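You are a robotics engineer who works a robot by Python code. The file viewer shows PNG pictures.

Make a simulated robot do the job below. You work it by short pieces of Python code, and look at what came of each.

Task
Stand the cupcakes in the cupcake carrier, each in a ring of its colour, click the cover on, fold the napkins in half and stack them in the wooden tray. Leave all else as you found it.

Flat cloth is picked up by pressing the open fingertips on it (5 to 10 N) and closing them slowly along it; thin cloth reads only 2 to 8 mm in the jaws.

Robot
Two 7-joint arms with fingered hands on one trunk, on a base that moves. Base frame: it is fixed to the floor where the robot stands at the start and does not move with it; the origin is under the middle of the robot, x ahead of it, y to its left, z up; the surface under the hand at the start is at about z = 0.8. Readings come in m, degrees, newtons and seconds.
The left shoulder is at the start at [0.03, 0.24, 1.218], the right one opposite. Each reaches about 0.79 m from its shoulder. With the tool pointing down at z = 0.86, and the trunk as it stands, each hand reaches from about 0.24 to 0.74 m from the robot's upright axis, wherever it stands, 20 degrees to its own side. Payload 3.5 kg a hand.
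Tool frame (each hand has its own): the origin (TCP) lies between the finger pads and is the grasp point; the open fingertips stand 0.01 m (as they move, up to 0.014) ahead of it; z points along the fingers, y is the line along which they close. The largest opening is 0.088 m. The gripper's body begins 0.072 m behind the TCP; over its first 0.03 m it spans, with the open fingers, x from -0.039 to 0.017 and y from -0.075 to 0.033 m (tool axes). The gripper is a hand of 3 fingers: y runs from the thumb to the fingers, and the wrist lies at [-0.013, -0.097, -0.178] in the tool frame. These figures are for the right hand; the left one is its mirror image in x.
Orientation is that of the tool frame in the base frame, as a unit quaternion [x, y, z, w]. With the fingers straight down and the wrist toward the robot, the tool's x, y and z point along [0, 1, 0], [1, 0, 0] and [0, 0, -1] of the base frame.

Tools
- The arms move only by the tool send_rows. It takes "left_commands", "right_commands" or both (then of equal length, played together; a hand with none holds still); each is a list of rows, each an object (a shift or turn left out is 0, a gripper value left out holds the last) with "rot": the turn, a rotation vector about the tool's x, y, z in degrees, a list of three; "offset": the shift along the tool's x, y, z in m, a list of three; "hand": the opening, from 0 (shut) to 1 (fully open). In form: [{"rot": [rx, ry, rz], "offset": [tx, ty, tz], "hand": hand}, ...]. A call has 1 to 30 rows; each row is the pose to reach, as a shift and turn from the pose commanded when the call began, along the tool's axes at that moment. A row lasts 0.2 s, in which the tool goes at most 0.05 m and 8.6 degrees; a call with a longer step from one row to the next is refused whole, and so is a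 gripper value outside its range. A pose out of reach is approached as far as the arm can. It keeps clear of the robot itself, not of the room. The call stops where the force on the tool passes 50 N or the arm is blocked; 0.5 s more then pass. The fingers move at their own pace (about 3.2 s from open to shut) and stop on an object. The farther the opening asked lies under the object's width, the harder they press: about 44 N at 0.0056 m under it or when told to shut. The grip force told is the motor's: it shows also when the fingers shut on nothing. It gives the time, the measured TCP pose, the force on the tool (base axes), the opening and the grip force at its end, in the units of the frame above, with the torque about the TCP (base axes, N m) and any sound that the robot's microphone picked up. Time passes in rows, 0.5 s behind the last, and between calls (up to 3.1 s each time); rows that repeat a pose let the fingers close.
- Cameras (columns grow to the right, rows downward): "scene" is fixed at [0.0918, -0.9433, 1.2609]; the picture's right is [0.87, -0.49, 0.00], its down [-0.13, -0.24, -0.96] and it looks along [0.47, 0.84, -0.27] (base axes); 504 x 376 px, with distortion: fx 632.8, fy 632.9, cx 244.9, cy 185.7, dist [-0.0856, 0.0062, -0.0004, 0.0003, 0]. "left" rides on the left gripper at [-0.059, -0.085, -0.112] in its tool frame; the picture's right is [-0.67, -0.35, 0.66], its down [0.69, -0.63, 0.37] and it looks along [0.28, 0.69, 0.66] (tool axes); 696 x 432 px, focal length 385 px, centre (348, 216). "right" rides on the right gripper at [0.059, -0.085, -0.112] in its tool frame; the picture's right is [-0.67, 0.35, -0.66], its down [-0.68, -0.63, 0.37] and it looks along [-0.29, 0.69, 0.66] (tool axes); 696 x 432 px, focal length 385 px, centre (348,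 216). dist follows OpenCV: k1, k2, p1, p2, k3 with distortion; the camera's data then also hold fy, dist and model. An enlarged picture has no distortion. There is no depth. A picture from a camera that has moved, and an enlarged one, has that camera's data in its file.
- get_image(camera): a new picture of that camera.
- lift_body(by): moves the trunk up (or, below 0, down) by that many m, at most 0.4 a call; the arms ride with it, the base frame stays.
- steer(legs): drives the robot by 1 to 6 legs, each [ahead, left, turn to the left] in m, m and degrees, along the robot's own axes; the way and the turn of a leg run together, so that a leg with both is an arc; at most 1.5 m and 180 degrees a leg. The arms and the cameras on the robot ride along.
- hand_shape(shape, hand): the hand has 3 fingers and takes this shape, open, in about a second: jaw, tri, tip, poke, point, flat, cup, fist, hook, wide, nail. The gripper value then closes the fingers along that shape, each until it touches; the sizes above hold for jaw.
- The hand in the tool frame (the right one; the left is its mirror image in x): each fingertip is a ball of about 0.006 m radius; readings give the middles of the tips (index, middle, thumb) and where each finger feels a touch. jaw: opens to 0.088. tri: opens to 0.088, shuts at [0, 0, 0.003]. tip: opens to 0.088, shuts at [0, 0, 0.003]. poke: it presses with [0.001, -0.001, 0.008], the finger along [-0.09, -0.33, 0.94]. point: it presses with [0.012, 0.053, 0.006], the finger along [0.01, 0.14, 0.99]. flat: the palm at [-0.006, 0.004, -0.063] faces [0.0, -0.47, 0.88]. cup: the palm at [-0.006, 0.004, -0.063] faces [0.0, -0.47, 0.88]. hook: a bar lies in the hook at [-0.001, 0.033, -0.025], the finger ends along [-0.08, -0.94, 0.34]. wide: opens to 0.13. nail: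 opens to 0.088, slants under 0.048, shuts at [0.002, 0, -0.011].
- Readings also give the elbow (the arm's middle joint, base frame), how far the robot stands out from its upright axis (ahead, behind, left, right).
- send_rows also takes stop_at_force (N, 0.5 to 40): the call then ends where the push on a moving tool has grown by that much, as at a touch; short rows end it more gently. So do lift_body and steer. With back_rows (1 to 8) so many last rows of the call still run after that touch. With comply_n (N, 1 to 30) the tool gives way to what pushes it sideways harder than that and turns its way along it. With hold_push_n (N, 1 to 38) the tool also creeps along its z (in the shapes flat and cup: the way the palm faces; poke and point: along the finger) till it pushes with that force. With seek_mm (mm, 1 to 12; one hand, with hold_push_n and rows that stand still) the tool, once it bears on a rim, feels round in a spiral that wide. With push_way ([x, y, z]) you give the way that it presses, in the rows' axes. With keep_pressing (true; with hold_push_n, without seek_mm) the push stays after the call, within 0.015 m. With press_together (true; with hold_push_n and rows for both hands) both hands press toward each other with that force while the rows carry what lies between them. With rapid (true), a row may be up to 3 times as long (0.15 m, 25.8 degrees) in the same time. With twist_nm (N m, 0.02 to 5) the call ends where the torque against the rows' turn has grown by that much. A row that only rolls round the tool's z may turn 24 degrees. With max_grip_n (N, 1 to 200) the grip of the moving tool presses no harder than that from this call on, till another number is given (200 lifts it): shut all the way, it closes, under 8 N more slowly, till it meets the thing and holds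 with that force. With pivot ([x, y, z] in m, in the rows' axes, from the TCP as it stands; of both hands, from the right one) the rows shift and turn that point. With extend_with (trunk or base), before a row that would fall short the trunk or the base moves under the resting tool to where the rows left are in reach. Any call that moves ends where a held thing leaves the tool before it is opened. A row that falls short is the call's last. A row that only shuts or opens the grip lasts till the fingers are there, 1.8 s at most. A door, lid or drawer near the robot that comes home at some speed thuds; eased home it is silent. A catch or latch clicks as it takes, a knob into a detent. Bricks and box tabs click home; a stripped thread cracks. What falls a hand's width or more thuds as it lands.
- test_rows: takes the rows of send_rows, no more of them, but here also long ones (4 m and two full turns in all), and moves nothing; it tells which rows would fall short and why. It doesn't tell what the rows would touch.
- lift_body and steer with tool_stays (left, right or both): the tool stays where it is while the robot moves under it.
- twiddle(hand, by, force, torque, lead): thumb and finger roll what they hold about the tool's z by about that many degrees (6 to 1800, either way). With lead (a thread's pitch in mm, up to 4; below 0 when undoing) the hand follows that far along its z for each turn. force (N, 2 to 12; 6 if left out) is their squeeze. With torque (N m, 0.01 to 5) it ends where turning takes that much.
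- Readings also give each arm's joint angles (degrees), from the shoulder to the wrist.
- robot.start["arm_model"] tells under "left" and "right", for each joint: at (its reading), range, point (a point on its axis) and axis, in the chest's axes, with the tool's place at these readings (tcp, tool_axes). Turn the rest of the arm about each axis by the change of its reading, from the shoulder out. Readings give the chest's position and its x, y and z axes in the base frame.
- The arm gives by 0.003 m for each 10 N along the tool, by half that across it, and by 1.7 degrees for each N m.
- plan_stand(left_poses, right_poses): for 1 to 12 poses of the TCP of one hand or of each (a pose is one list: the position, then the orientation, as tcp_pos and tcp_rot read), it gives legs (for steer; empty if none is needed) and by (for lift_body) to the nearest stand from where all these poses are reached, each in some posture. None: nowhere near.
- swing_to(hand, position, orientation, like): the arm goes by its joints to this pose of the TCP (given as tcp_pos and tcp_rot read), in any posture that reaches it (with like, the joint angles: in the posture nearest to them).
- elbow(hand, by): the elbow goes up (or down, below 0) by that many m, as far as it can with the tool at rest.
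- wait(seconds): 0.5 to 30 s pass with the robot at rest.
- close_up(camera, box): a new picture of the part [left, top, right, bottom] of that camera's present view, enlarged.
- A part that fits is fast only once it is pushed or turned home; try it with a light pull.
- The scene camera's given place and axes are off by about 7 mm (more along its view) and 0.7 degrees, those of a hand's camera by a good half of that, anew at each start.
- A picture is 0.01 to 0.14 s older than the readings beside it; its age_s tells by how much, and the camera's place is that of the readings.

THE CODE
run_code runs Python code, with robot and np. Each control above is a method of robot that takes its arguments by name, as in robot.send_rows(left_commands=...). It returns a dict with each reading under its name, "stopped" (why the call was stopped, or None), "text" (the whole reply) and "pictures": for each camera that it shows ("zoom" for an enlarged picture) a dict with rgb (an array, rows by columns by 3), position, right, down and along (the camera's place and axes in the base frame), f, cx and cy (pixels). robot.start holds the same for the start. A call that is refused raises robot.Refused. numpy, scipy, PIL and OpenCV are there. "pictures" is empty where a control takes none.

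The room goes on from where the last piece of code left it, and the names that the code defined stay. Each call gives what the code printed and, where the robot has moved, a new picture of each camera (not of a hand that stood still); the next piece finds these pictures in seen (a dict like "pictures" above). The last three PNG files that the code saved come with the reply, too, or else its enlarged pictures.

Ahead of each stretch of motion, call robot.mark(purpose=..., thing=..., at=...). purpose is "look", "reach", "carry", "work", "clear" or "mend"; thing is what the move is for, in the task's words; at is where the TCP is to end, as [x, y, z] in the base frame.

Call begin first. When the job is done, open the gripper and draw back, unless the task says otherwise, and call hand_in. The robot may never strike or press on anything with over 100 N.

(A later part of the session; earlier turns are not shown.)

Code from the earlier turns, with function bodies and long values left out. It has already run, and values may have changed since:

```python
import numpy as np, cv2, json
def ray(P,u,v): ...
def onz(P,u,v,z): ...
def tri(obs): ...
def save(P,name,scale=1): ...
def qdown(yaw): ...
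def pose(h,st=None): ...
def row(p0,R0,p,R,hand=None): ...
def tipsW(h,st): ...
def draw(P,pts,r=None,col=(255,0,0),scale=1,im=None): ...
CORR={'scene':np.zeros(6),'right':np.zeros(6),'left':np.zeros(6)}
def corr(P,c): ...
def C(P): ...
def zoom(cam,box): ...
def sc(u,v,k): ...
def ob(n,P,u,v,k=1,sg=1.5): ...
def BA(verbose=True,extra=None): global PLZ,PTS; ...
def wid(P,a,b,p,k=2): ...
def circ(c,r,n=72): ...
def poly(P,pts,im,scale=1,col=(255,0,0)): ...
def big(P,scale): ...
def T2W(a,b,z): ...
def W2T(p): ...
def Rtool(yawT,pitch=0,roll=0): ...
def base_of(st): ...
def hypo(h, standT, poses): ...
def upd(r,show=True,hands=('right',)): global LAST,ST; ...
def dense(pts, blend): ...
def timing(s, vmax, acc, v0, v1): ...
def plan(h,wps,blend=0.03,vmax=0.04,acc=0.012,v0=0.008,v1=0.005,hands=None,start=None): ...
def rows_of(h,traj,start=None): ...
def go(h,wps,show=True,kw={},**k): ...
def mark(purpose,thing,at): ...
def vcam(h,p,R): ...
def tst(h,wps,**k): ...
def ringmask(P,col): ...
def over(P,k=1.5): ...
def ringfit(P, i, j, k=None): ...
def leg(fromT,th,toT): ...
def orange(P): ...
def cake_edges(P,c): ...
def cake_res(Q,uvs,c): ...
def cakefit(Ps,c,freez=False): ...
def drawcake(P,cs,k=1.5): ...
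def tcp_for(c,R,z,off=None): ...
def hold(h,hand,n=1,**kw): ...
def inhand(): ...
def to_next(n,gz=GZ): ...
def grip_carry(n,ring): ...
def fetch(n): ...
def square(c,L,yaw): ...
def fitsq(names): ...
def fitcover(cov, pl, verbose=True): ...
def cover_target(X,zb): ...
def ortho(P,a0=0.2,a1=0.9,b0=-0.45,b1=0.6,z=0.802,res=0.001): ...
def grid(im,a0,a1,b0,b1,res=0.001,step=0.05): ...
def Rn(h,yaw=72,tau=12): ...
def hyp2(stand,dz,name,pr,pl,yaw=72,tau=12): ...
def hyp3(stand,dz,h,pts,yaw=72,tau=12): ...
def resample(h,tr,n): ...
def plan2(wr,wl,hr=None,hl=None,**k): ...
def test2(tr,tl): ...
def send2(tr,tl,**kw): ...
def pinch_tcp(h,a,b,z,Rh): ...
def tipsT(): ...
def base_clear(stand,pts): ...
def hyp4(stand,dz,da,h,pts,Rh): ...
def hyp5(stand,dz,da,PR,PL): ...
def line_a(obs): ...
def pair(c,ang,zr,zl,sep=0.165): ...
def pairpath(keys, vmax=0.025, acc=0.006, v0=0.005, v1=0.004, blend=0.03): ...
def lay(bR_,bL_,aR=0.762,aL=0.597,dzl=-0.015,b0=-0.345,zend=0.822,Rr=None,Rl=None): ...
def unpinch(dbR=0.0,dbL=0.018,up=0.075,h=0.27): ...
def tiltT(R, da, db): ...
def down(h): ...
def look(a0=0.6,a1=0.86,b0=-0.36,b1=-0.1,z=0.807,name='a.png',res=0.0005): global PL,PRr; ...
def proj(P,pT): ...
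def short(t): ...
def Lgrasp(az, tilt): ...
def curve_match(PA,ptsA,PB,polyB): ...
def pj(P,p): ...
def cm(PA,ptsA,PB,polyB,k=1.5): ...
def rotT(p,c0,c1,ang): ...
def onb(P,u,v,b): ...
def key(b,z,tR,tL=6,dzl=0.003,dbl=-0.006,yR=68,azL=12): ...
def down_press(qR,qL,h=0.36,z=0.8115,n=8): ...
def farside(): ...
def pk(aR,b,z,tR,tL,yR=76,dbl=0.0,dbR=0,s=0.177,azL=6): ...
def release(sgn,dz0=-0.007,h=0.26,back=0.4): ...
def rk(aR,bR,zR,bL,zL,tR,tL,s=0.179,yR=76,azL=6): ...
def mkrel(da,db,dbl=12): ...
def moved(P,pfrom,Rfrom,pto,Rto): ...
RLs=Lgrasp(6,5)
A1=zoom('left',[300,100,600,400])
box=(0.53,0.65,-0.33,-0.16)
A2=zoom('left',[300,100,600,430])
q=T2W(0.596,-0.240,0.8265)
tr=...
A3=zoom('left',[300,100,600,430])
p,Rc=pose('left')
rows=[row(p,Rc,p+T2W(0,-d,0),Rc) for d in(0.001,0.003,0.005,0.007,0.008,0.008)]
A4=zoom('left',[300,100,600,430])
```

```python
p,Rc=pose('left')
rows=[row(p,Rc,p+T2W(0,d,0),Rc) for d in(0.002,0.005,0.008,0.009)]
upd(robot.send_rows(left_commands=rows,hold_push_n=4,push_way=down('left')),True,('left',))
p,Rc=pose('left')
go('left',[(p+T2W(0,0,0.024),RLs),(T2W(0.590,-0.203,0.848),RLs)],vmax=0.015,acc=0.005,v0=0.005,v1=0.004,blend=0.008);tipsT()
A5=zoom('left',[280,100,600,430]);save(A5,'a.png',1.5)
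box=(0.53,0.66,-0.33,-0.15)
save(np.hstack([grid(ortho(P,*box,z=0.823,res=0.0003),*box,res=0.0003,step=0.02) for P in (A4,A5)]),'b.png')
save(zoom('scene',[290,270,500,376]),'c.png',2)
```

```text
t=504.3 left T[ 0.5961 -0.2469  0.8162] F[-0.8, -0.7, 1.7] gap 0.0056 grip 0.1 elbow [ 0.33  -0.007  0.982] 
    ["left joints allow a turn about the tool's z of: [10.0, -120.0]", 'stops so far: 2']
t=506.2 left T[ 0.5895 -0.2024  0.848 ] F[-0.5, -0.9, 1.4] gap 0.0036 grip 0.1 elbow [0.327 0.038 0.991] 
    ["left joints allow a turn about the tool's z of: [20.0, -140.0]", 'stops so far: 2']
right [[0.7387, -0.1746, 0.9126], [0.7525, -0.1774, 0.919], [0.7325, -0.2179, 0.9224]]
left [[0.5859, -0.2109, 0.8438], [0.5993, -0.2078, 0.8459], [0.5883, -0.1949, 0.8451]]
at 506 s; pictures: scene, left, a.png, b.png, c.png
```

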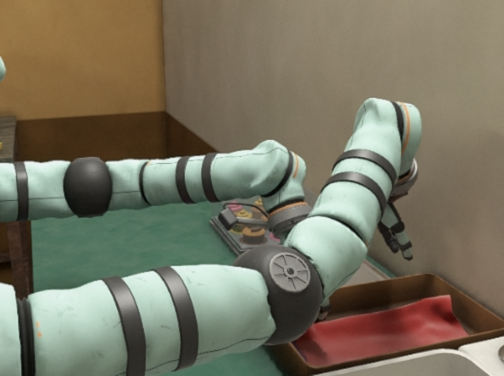

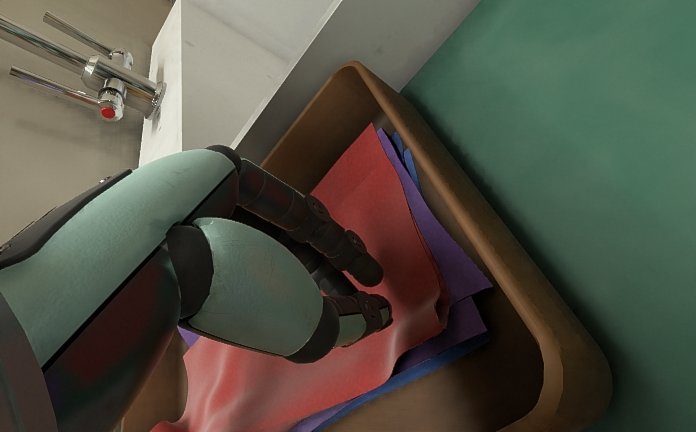

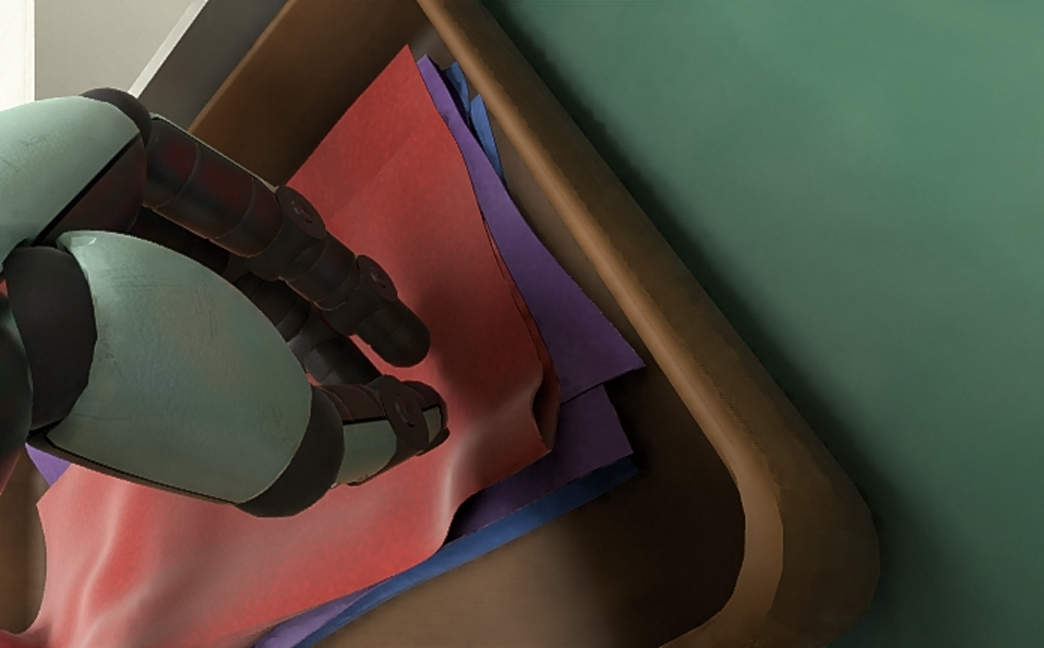

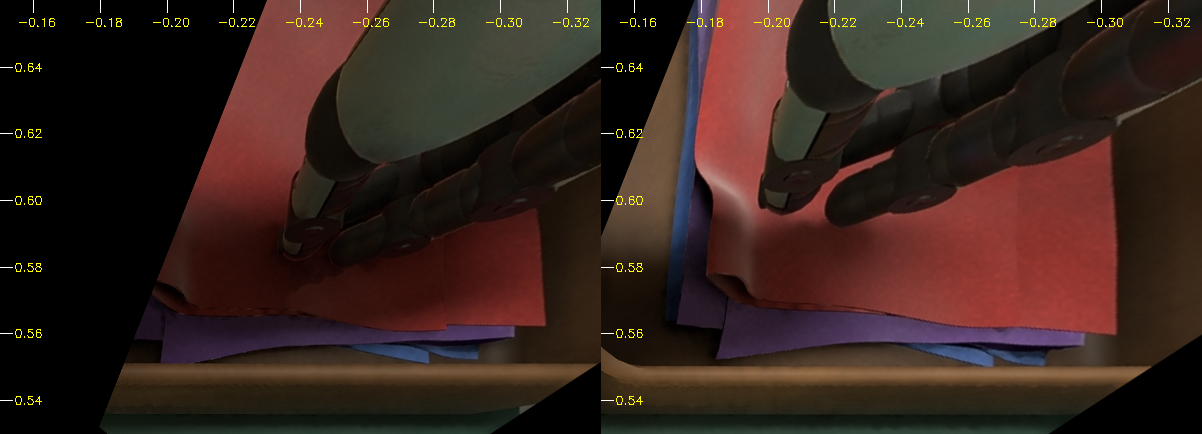

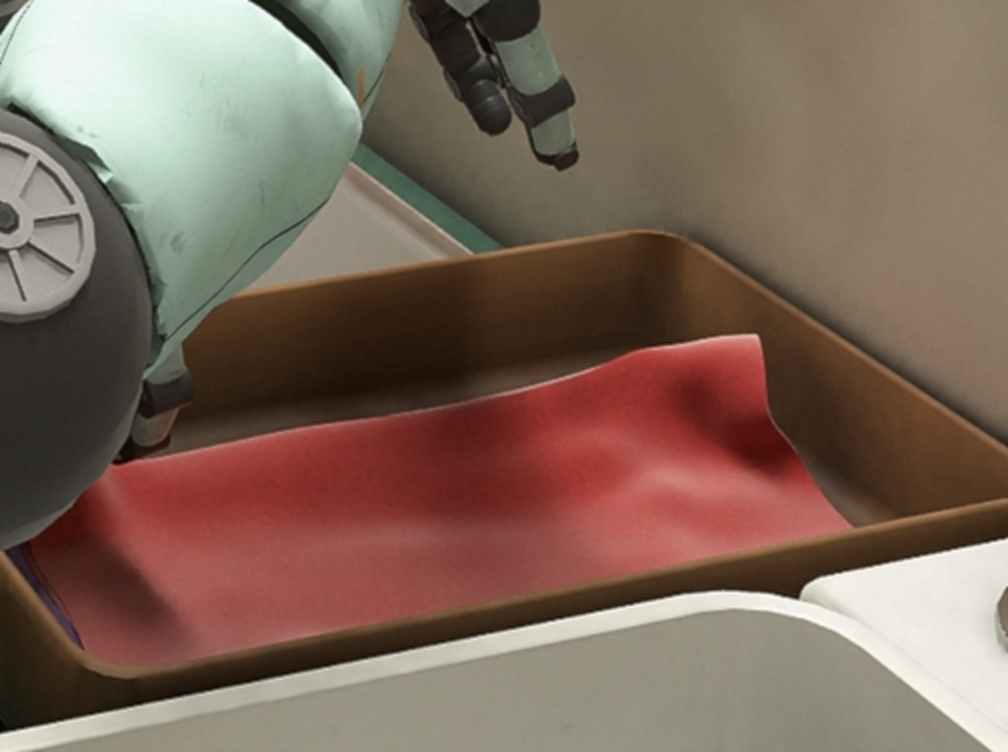

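```python
wps=[(T2W(0.588,-0.183,0.848),RLs),(T2W(0.588,-0.177,0.8205),RLs),(T2W(0.588,-0.252,0.820),RLs),(T2W(0.590,-0.256,0.848),RLs)]
tr=plan('left',wps,vmax=0.008,acc=0.003,v0=0.004,v1=0.004,blend=0.005)
print(len(tr),robot.test_rows(left_commands=rows_of('left',tr))['text'].split('\n')[0])
mark('work','red napkin',wps[-1][0])
upd(robot.send_rows(left_commands=rows_of('left',tr)),True,('left',));tipsT()
A6=zoom('left',[280,100,600,432]);save(A6,'a.png',1.5)
save(np.hstack([grid(ortho(P,*box,z=0.823,res=0.0003),*box,res=0.0003,step=0.02) for P in (A5,A6)]),'b.png')
save(zoom('scene',[290,270,500,376]),'c.png',2)
```

```text
20 every row is in reach
t=510.5 left T[ 0.59   -0.2561  0.8481] F[0.1, 0.5, -0.8] gap 0.0036 grip 0.0 elbow [ 0.331 -0.007  0.997] 
    ["left joints allow a turn about the tool's z of: [10.0, -110.0]", 'stops so far: 2']
right [[0.7387, -0.1748, 0.9126], [0.7525, -0.1776, 0.919], [0.7324, -0.2181, 0.9223]]
left [[0.5864, -0.2646, 0.8439], [0.5998, -0.2615, 0.846], [0.5888, -0.2486, 0.8452]]
at 511 s; pictures: scene, left, a.png, b.png, c.png
```

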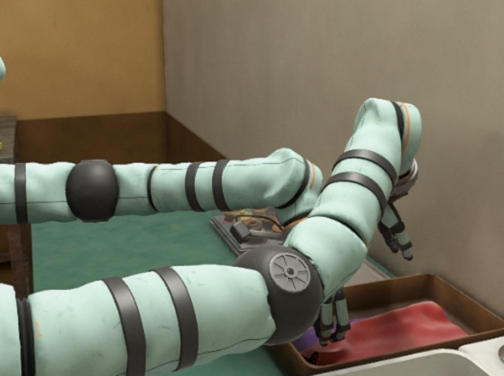

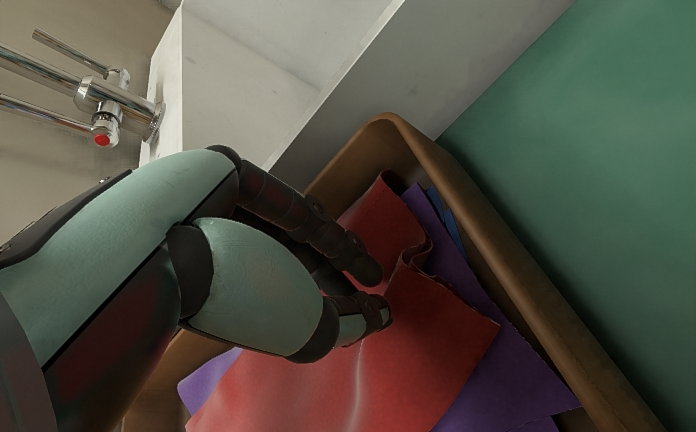

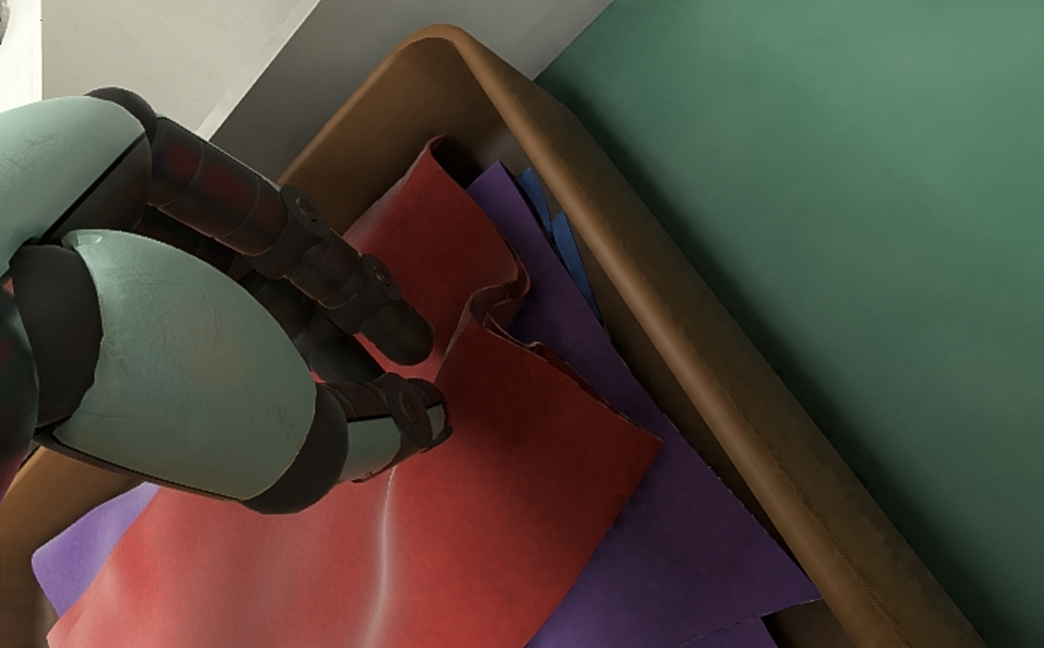

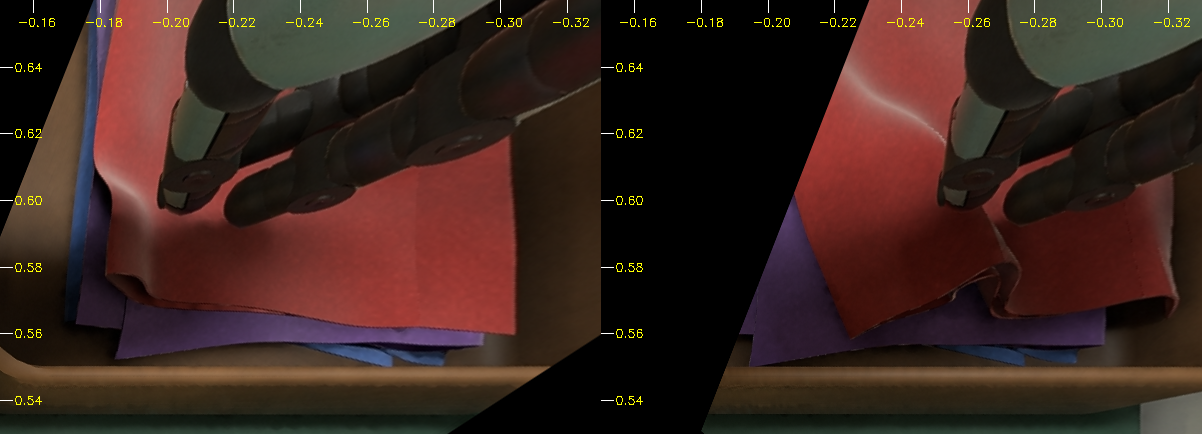

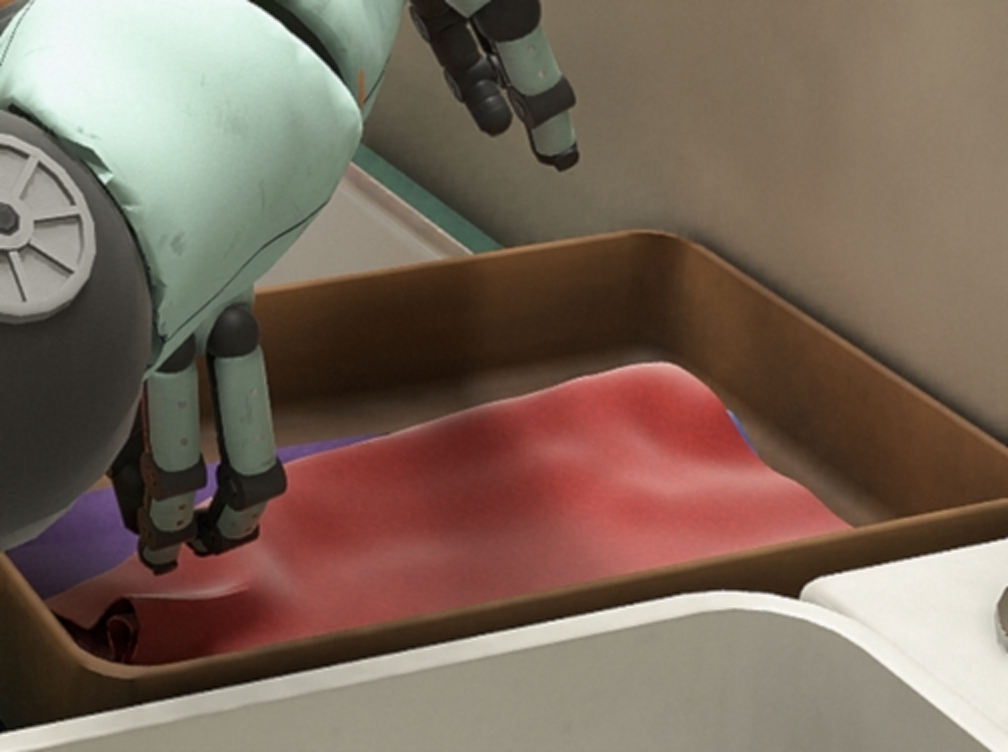

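```python
B1=zoom('left',[330,155,460,285]);save(np.clip(B1['rgb'].astype(float)*1.8,0,255).astype(np.uint8),'a.png',1.6)
B2=zoom('scene',[290,330,370,376]);save(np.clip(B2['rgb'].astype(float)*1.5,0,255).astype(np.uint8),'b.png',2)
look(0.52,0.86,-0.36,-0.1,z=0.822,res=0.0006,name='c.png')
```

```text
at 511 s; pictures: a.png, b.png, c.png
```

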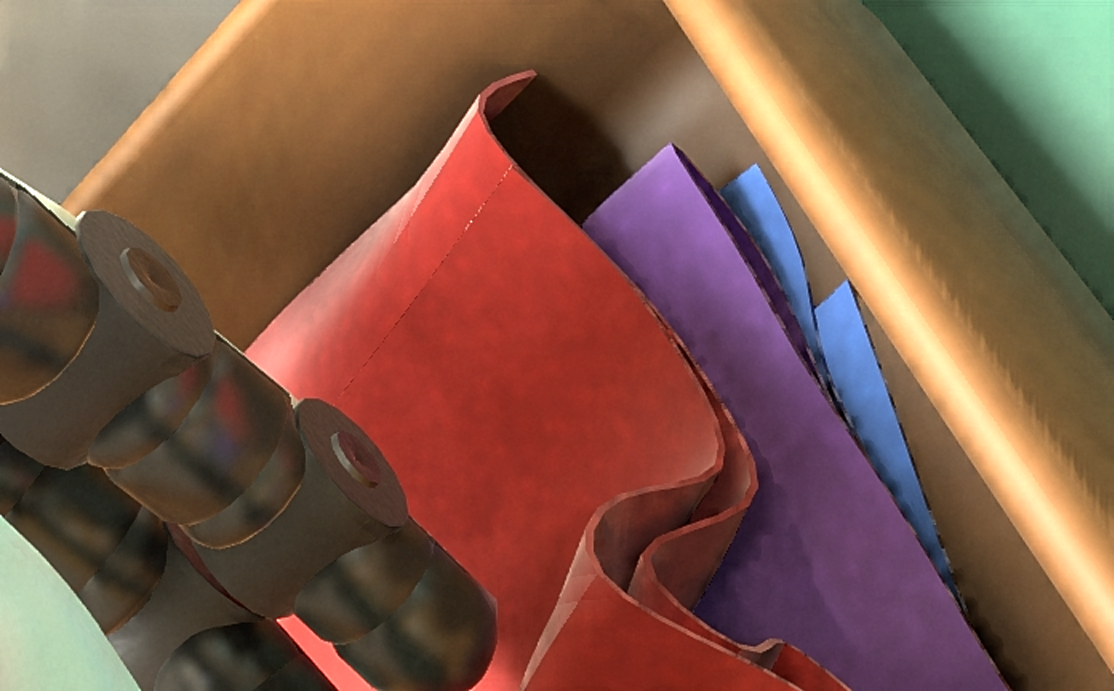

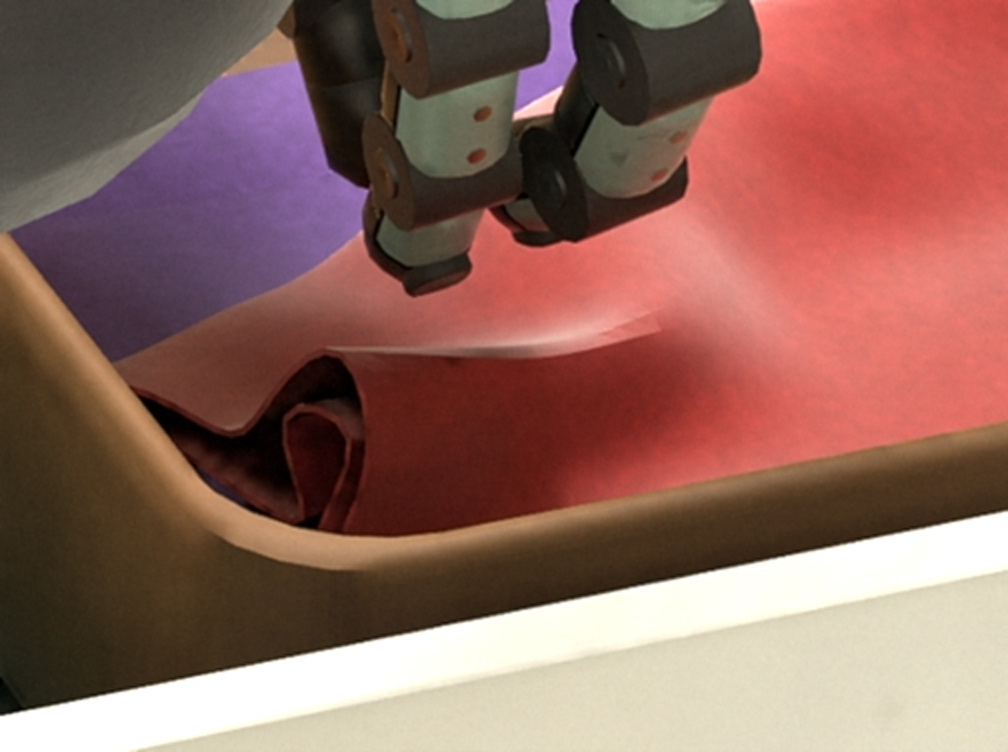

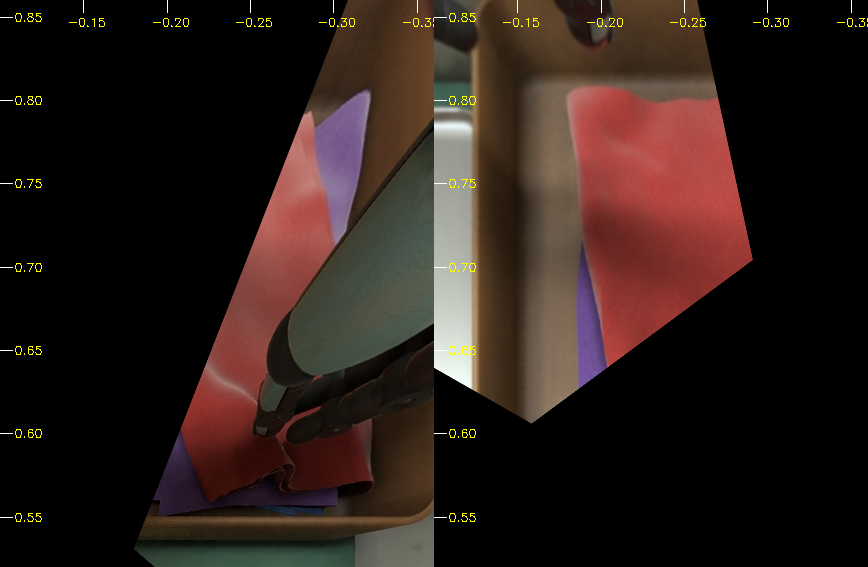

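```python
wps=[(T2W(0.584,-0.232,0.846),RLs),(T2W(0.583,-0.231,0.8205),RLs),(T2W(0.587,-0.191,0.8203),RLs)]
tr=plan('left',wps,vmax=0.008,acc=0.003,v0=0.004,v1=0.003,blend=0.005)
print(len(tr),robot.test_rows(left_commands=rows_of('left',tr))['text'].split('\n')[0])
mark('mend','red napkin',wps[-1][0])
upd(robot.send_rows(left_commands=rows_of('left',tr)),True,('left',));tipsT()
def br(P,g=1.6):return np.clip(P['rgb'].astype(float)*g,0,255).astype(np.uint8)
A7=zoom('left',[280,80,560,400]);save(br(A7),'a.png',1.5)
save(np.hstack([grid(ortho(P,*box,z=0.823,res=0.0003),*box,res=0.0003,step=0.02) for P in (A5,A7)]),'b.png')
save(br(zoom('scene',[285,300,405,376]),1.3),'c.png',2)
```

```text
13 every row is in reach
t=514.2 left T[ 0.5874 -0.1922  0.8194] F[-0.7, 0.0, 1.0] gap 0.0036 grip 0.0 elbow [0.323 0.048 0.972] 
    ["left joints allow a turn about the tool's z of: [20.0, -150.0]", 'stops so far: 2']
right [[0.7386, -0.1745, 0.9125], [0.7524, -0.1773, 0.9189], [0.7324, -0.2178, 0.9223]]
left [[0.5838, -0.2007, 0.8152], [0.5972, -0.1976, 0.8173], [0.5862, -0.1847, 0.8165]]
at 514 s; pictures: scene, left, a.png, b.png, c.png
```

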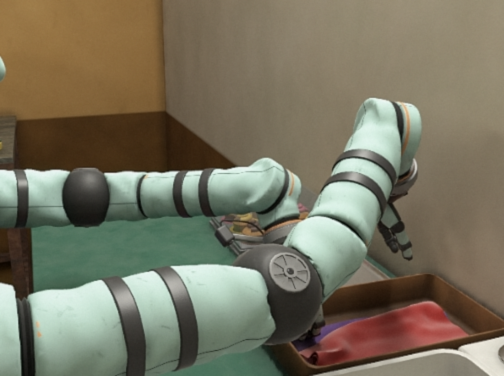

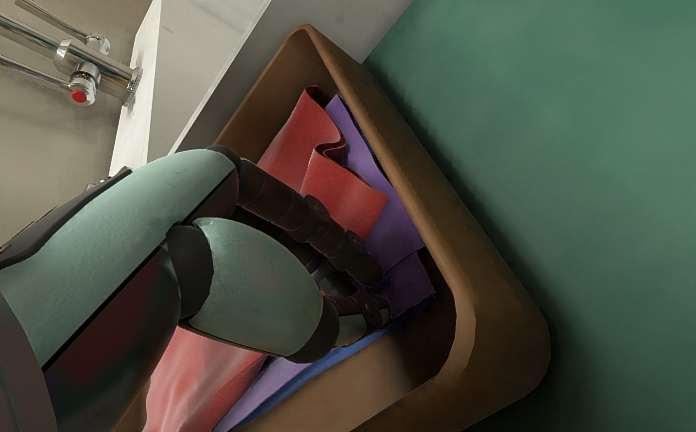

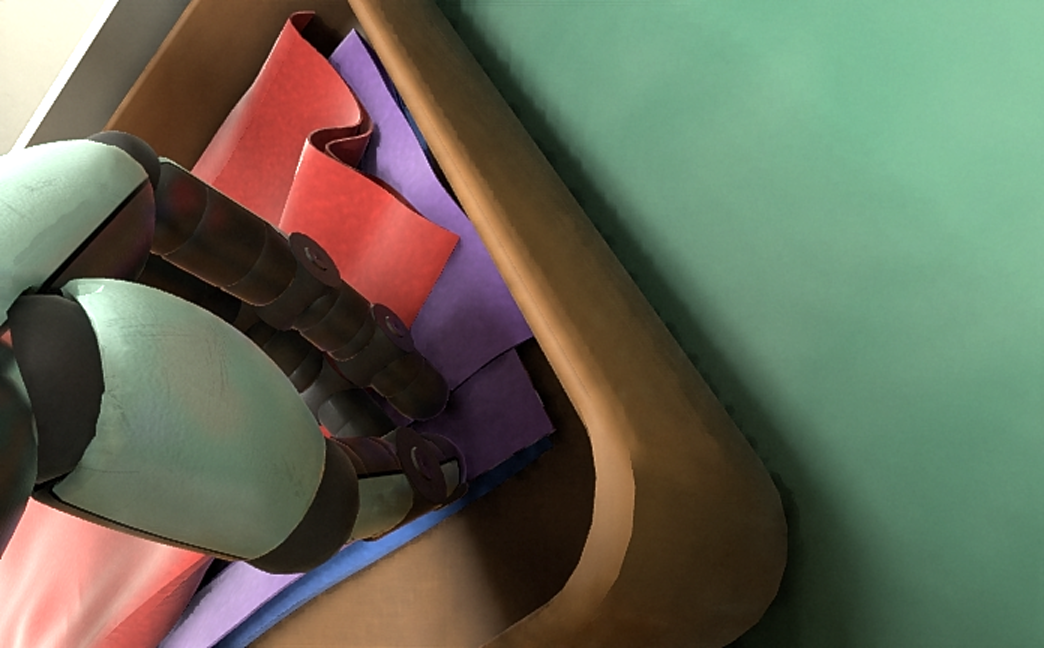

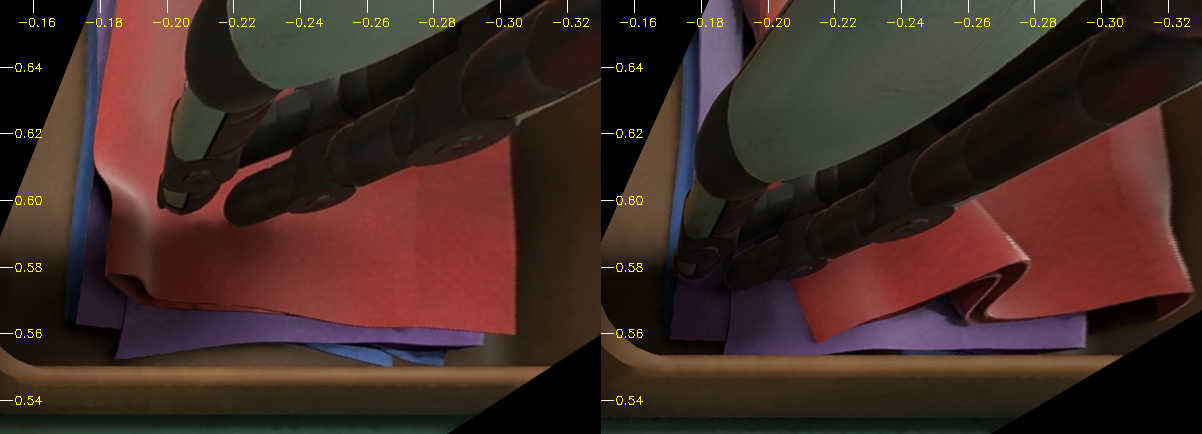

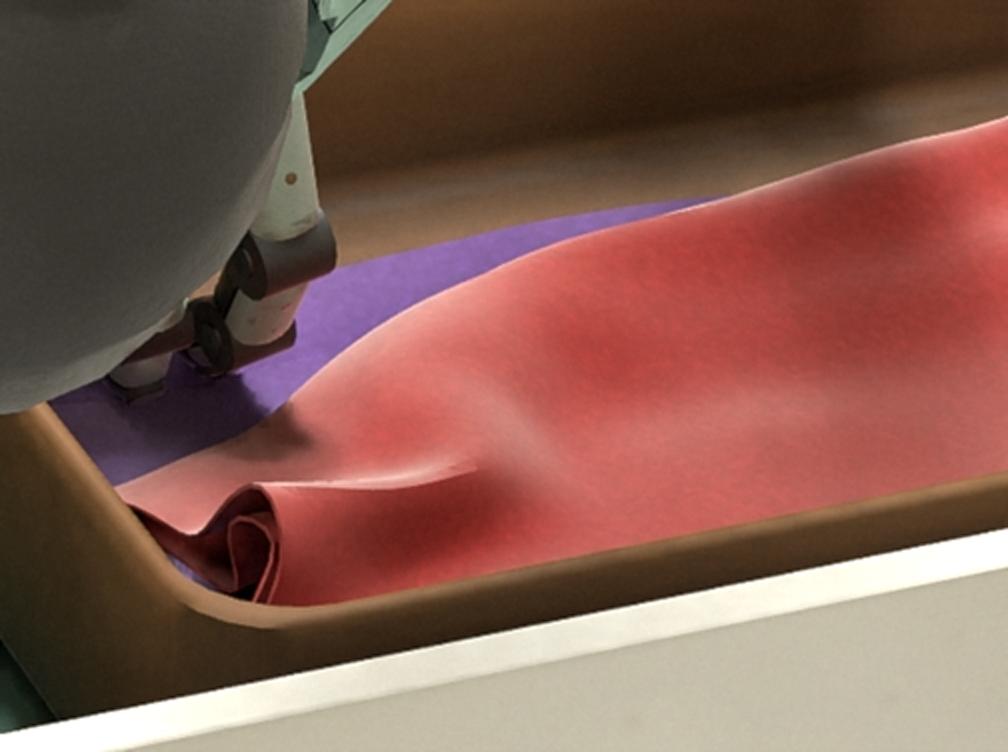

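```python
G1=zoom('left',[270,75,420,215]);save(br(G1,1.7),'a.png',1.6)
G2=zoom('scene',[290,325,370,376]);save(br(G2,1.5),'b.png',2)
G3=zoom('left',[130,300,400,432]);save(br(G3,1.4),'c.png',1.5)
print(W2T(G1['position']),W2T(G2['position']))
print(CORR)
```

```text
[ 0.5113 -0.1143  0.9264] [ 0.2709 -0.9082  1.2609]
{'scene': array([-0.0029,  0.0005, -0.0006, -0.0098,  0.0058,  0.0055]), 'right': array([-0.0009,  0.0002, -0.0046, -0.0013,  0.0023, -0.0031]), 'left': array([-0.0004, -0.0015, -0.0003,  0.002 ,  0.0004,  0.0052])}
at 514 s; pictures: a.png, b.png, c.png
```

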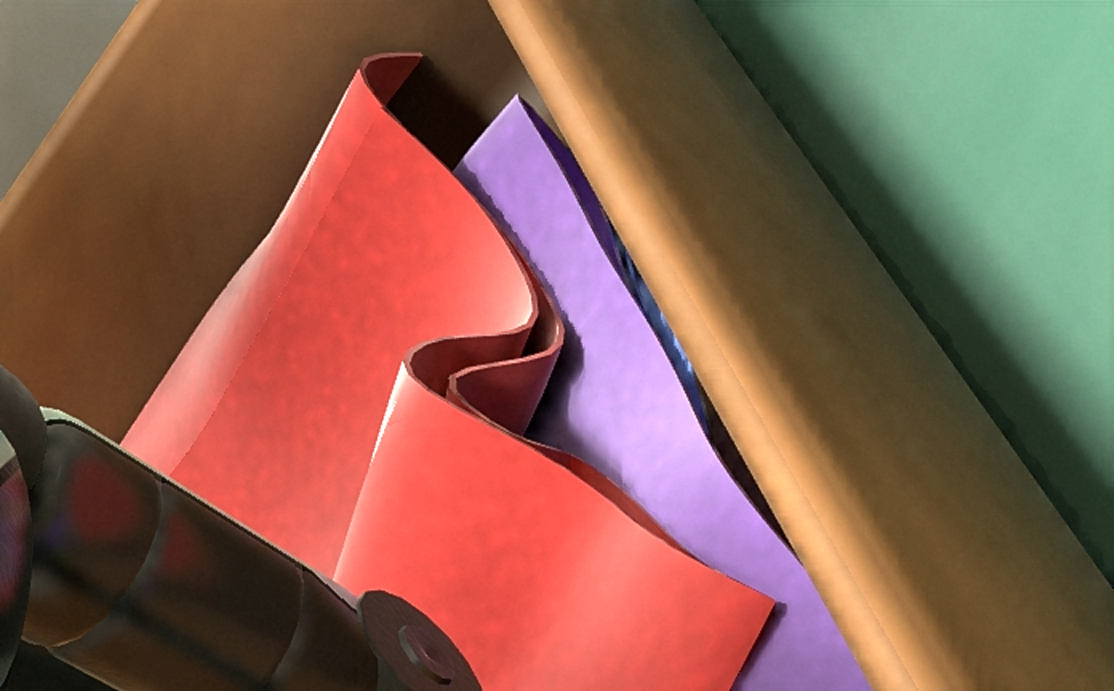

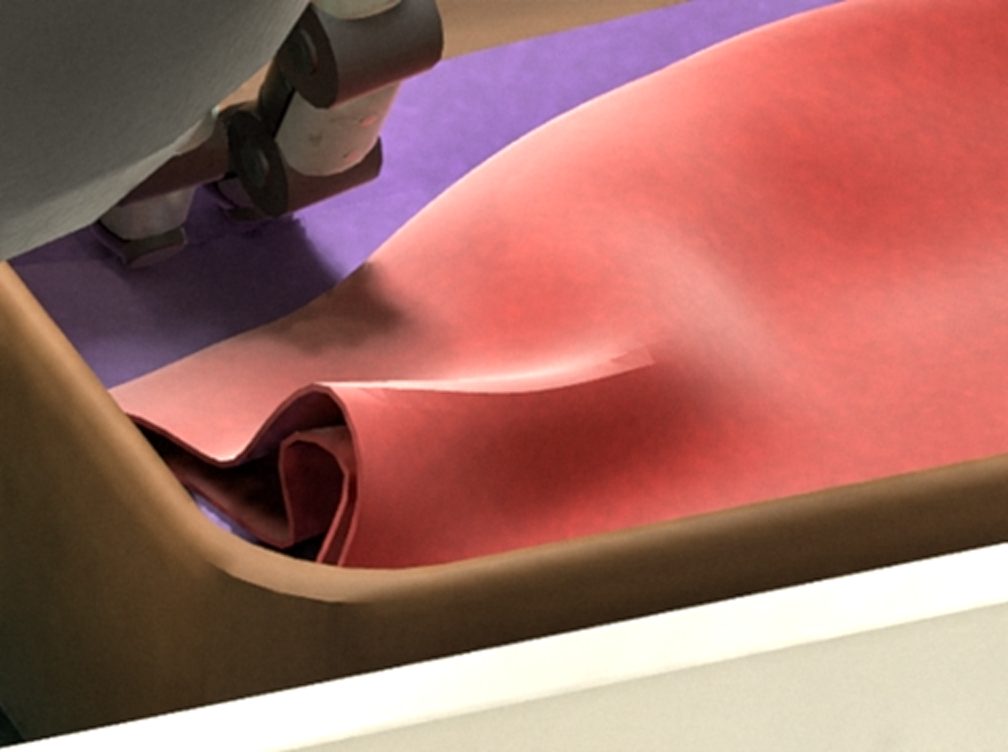

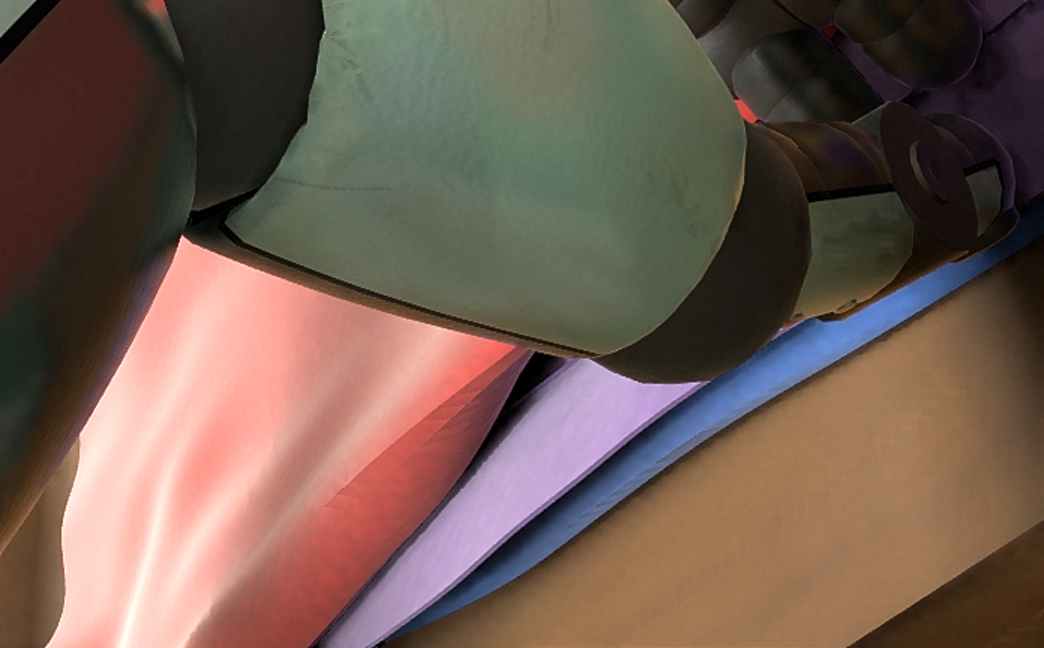

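```python
g1,g2,b1=C(G1),C(G2),C(B1)
def T3(*obs):
    p,e=tri(list(obs));return W2T(p).round(4).tolist(),e
print('top crest',T3((g1,*sc(408,360,1.6)),(g2,*sc(335,392,2))),T3((g1,*sc(408,360,1.6)),(g2,*sc(318,386,2))),T3((g1,*sc(408,360,1.6)),(b1,*sc(592,525,1.6))))
print('bottom crest',T3((g1,*sc(452,380,1.6)),(g2,*sc(303,434,2))),T3((g1,*sc(452,380,1.6)),(b1,*sc(643,560,1.6))))
print('top kink',T3((g1,*sc(565,468,1.6)),(g2,*sc(228,463,2))))
print('fold corner',T3((g1,*sc(775,603,1.6)),(g2,*sc(105,393,2))),[W2T(onz(g1,*sc(775,603,1.6),z)).round(4).tolist() for z in(0.81,0.815,0.82)])
print('top corner',T3((g1,*sc(385,108,1.6)),(b1,*sc(514,165,1.6))))
print('bend',T3((g1,*sc(362,66,1.6)),(b1,*sc(482,96,1.6))))
print('bottom corner',T3((g1,*sc(421,54,1.6)),(b1,*sc(535,71,1.6))))
print('top base',T3((g1,*sc(534,310,1.6)),(b1,*sc(722,460,1.6))))
# crest line from the scene camera, at a few heights
for u,v in[(335,392),(440,385),(540,380),(640,352)]:
    print(u,v,[W2T(onz(g2,*sc(u,v,2),z)).round(3).tolist() for z in(0.825,0.835,0.845)])
for u,v in[(408,360),(372,460),(340,570)]:
    print(u,v,[W2T(onz(g1,*sc(u,v,1.6),z)).round(3).tolist() for z in(0.825,0.835,0.845)])
```

```text
top crest ([0.5766, -0.266, 0.8306], [0.0004, 0.0004]) ([0.5757, -0.2648, 0.8311], [0.0001, 0.0001]) ([0.579, -0.2728, 0.826], [0.0002, 0.0002])
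bottom crest ([0.5748, -0.2643, 0.8258], [0.0005, 0.0005]) ([0.5773, -0.2689, 0.823], [0.0001, 0.0001])
top kink ([0.572, -0.253, 0.8166], [0.0009, 0.0009])
fold corner ([0.5658, -0.2284, 0.8098], [0.0025, 0.0025]) [[0.5629, -0.2269, 0.81], [0.5607, -0.2222, 0.815], [0.5585, -0.2174, 0.82]]
top corner ([0.5691, -0.3086, 0.8268], [0.0, 0.0])
bend ([0.5687, -0.3173, 0.8277], [0.0004, 0.0004])
bottom corner ([0.5653, -0.3225, 0.8202], [0.0, 0.0])
top base ([0.5693, -0.2761, 0.8161], [0.0005, 0.0005])
335 392 [[0.581, -0.257, 0.825], [0.574, -0.272, 0.835], [0.567, -0.287, 0.845]]
440 385 [[0.592, -0.26, 0.825], [0.585, -0.274, 0.835], [0.577, -0.289, 0.845]]
540 380 [[0.602, -0.262, 0.825], [0.595, -0.277, 0.835], [0.587, -0.292, 0.845]]
640 352 [[0.614, -0.26, 0.825], [0.607, -0.275, 0.835], [0.599, -0.29, 0.845]]
408 360 [[0.58, -0.274, 0.825], [0.573, -0.259, 0.835], [0.566, -0.243, 0.845]]
372 460 [[0.589, -0.267, 0.825], [0.581, -0.253, 0.835], [0.573, -0.238, 0.845]]
340 570 [[0.597, -0.259, 0.825], [0.589, -0.245, 0.835], [0.58, -0.231, 0.845]]
at 514 s; pictures: none, as the robot has not moved
```

```python
p,Rc=pose('left')
wps=[(p+T2W(0,-0.004,0.03),RLs),(T2W(0.586,-0.2655,0.852),RLs),(T2W(0.586,-0.2665,0.8225),RLs)]
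tr=plan('left',wps,hands=[0.1,0.31,0.31],vmax=0.02,acc=0.006,v0=0.006,v1=0.003,blend=0.012)
print(len(tr),robot.test_rows(left_commands=rows_of('left',tr))['text'].split('\n')[0])
mark('mend','red napkin',wps[-1][0])
upd(robot.send_rows(left_commands=rows_of('left',tr)),True,('left',));tipsT()
A8=zoom('left',[300,150,520,370]);save(br(A8,1.8),'a.png',1.5)
save(br(zoom('scene',[290,325,370,376]),1.5),'c.png',2)
```

```text
9 every row is in reach
t=516.3 left T[ 0.5863 -0.2669  0.8234] F[-0.2, -0.4, 2.7] gap 0.0268 grip 0.0 elbow [ 0.33  -0.012  0.984] 
    ["left joints allow a turn about the tool's z of: [10.0, -110.0]", 'stops so far: 2']
right [[0.7387, -0.1748, 0.9127], [0.7525, -0.1776, 0.9191], [0.7324, -0.2181, 0.9224]]
left [[0.5836, -0.2866, 0.8188], [0.597, -0.2842, 0.8212], [0.5843, -0.2471, 0.8212]]
at 516 s; pictures: scene, left, a.png, c.png
```

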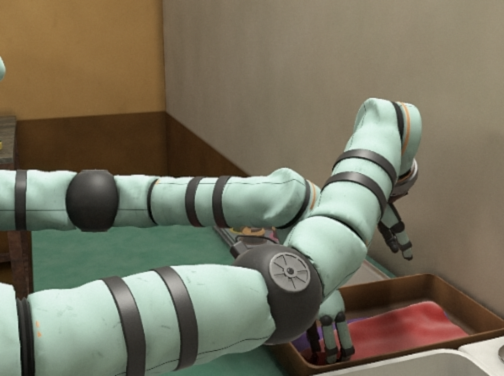

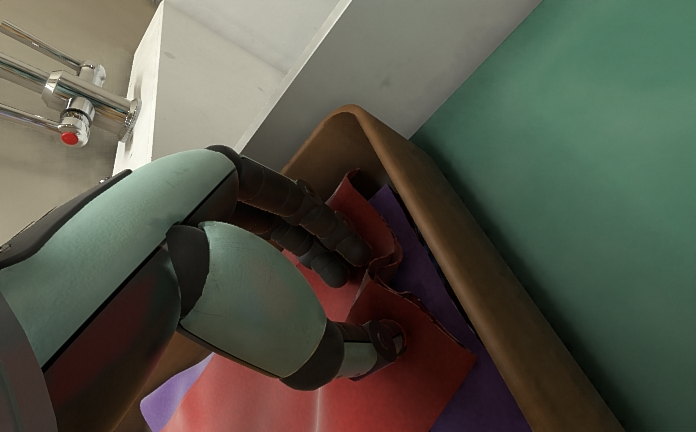

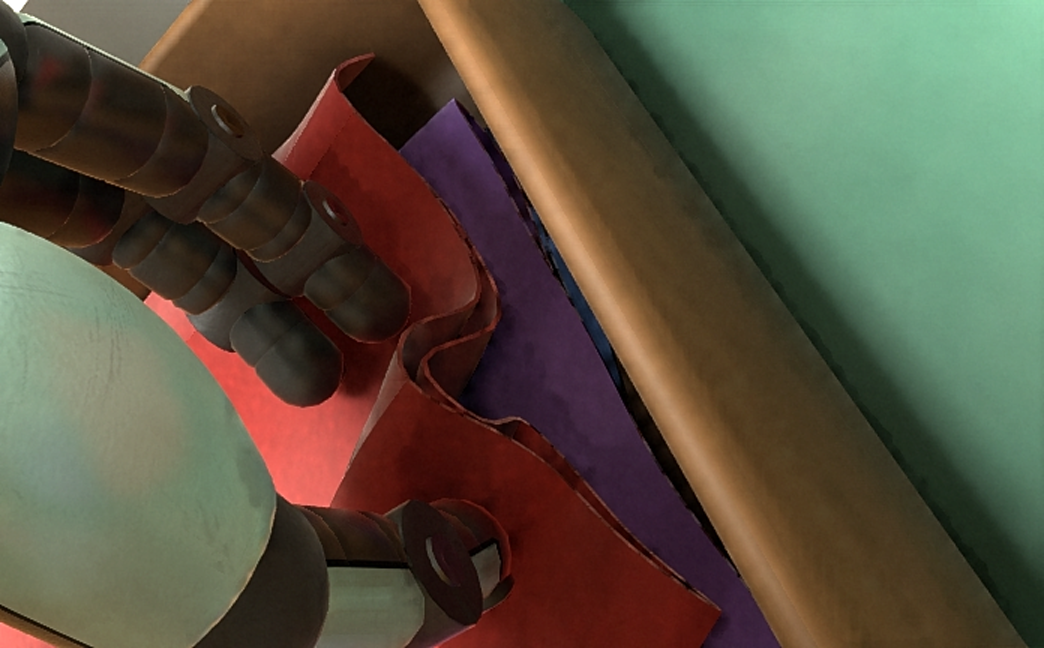

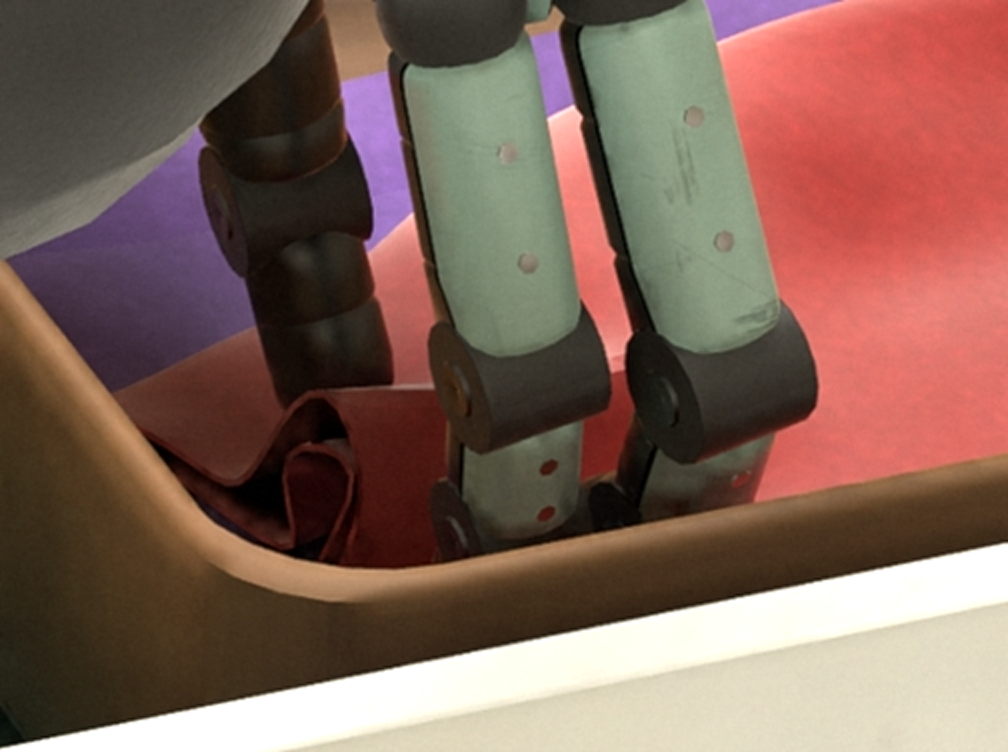

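```python
p=T2W(0.586,-0.2665,0.8225)
tr=[(p+T2W(0,d,0),RLs,0.0) for d in(0.001,0.003,0.005,0.006,0.007,0.007,0.007)]
upd(robot.send_rows(left_commands=rows_of('left',tr),max_grip_n=10),True,('left',))
A8=zoom('left',[300,150,520,370]);save(br(A8,1.8),'a.png',1.5)
go('left',[(T2W(0.586,-0.235,0.830),RLs)],vmax=0.006,acc=0.002,v0=0.002,v1=0.002);tipsT()
A9=zoom('left',[280,110,580,430]);save(br(A9,1.8),'b.png',1.5)
save(br(zoom('scene',[285,300,405,376]),1.3),'c.png',2)
```

```text
t=518.2 left T[ 0.586  -0.2597  0.8224] F[-0.7, -0.1, 1.4] gap 0.0 grip 10.0 elbow [ 0.33  -0.005  0.982] 
    ["left joints allow a turn about the tool's z of: [10.0, -110.0]", 'stops so far: 2']
t=520.3 left T[ 0.5857 -0.2344  0.8298] F[-0.5, -1.1, 0.8] gap 0.0 grip 10.2 elbow [0.329 0.018 0.982] 
    ["left joints allow a turn about the tool's z of: [10.0, -130.0]", 'stops so far: 2']
right [[0.7386, -0.1746, 0.9125], [0.7524, -0.1774, 0.9189], [0.7324, -0.2179, 0.9223]]
left [[0.5839, -0.2355, 0.8268], [0.5947, -0.2341, 0.8267], [0.5874, -0.225, 0.8258]]
at 520 s; pictures: scene, left, a.png, b.png, c.png
```

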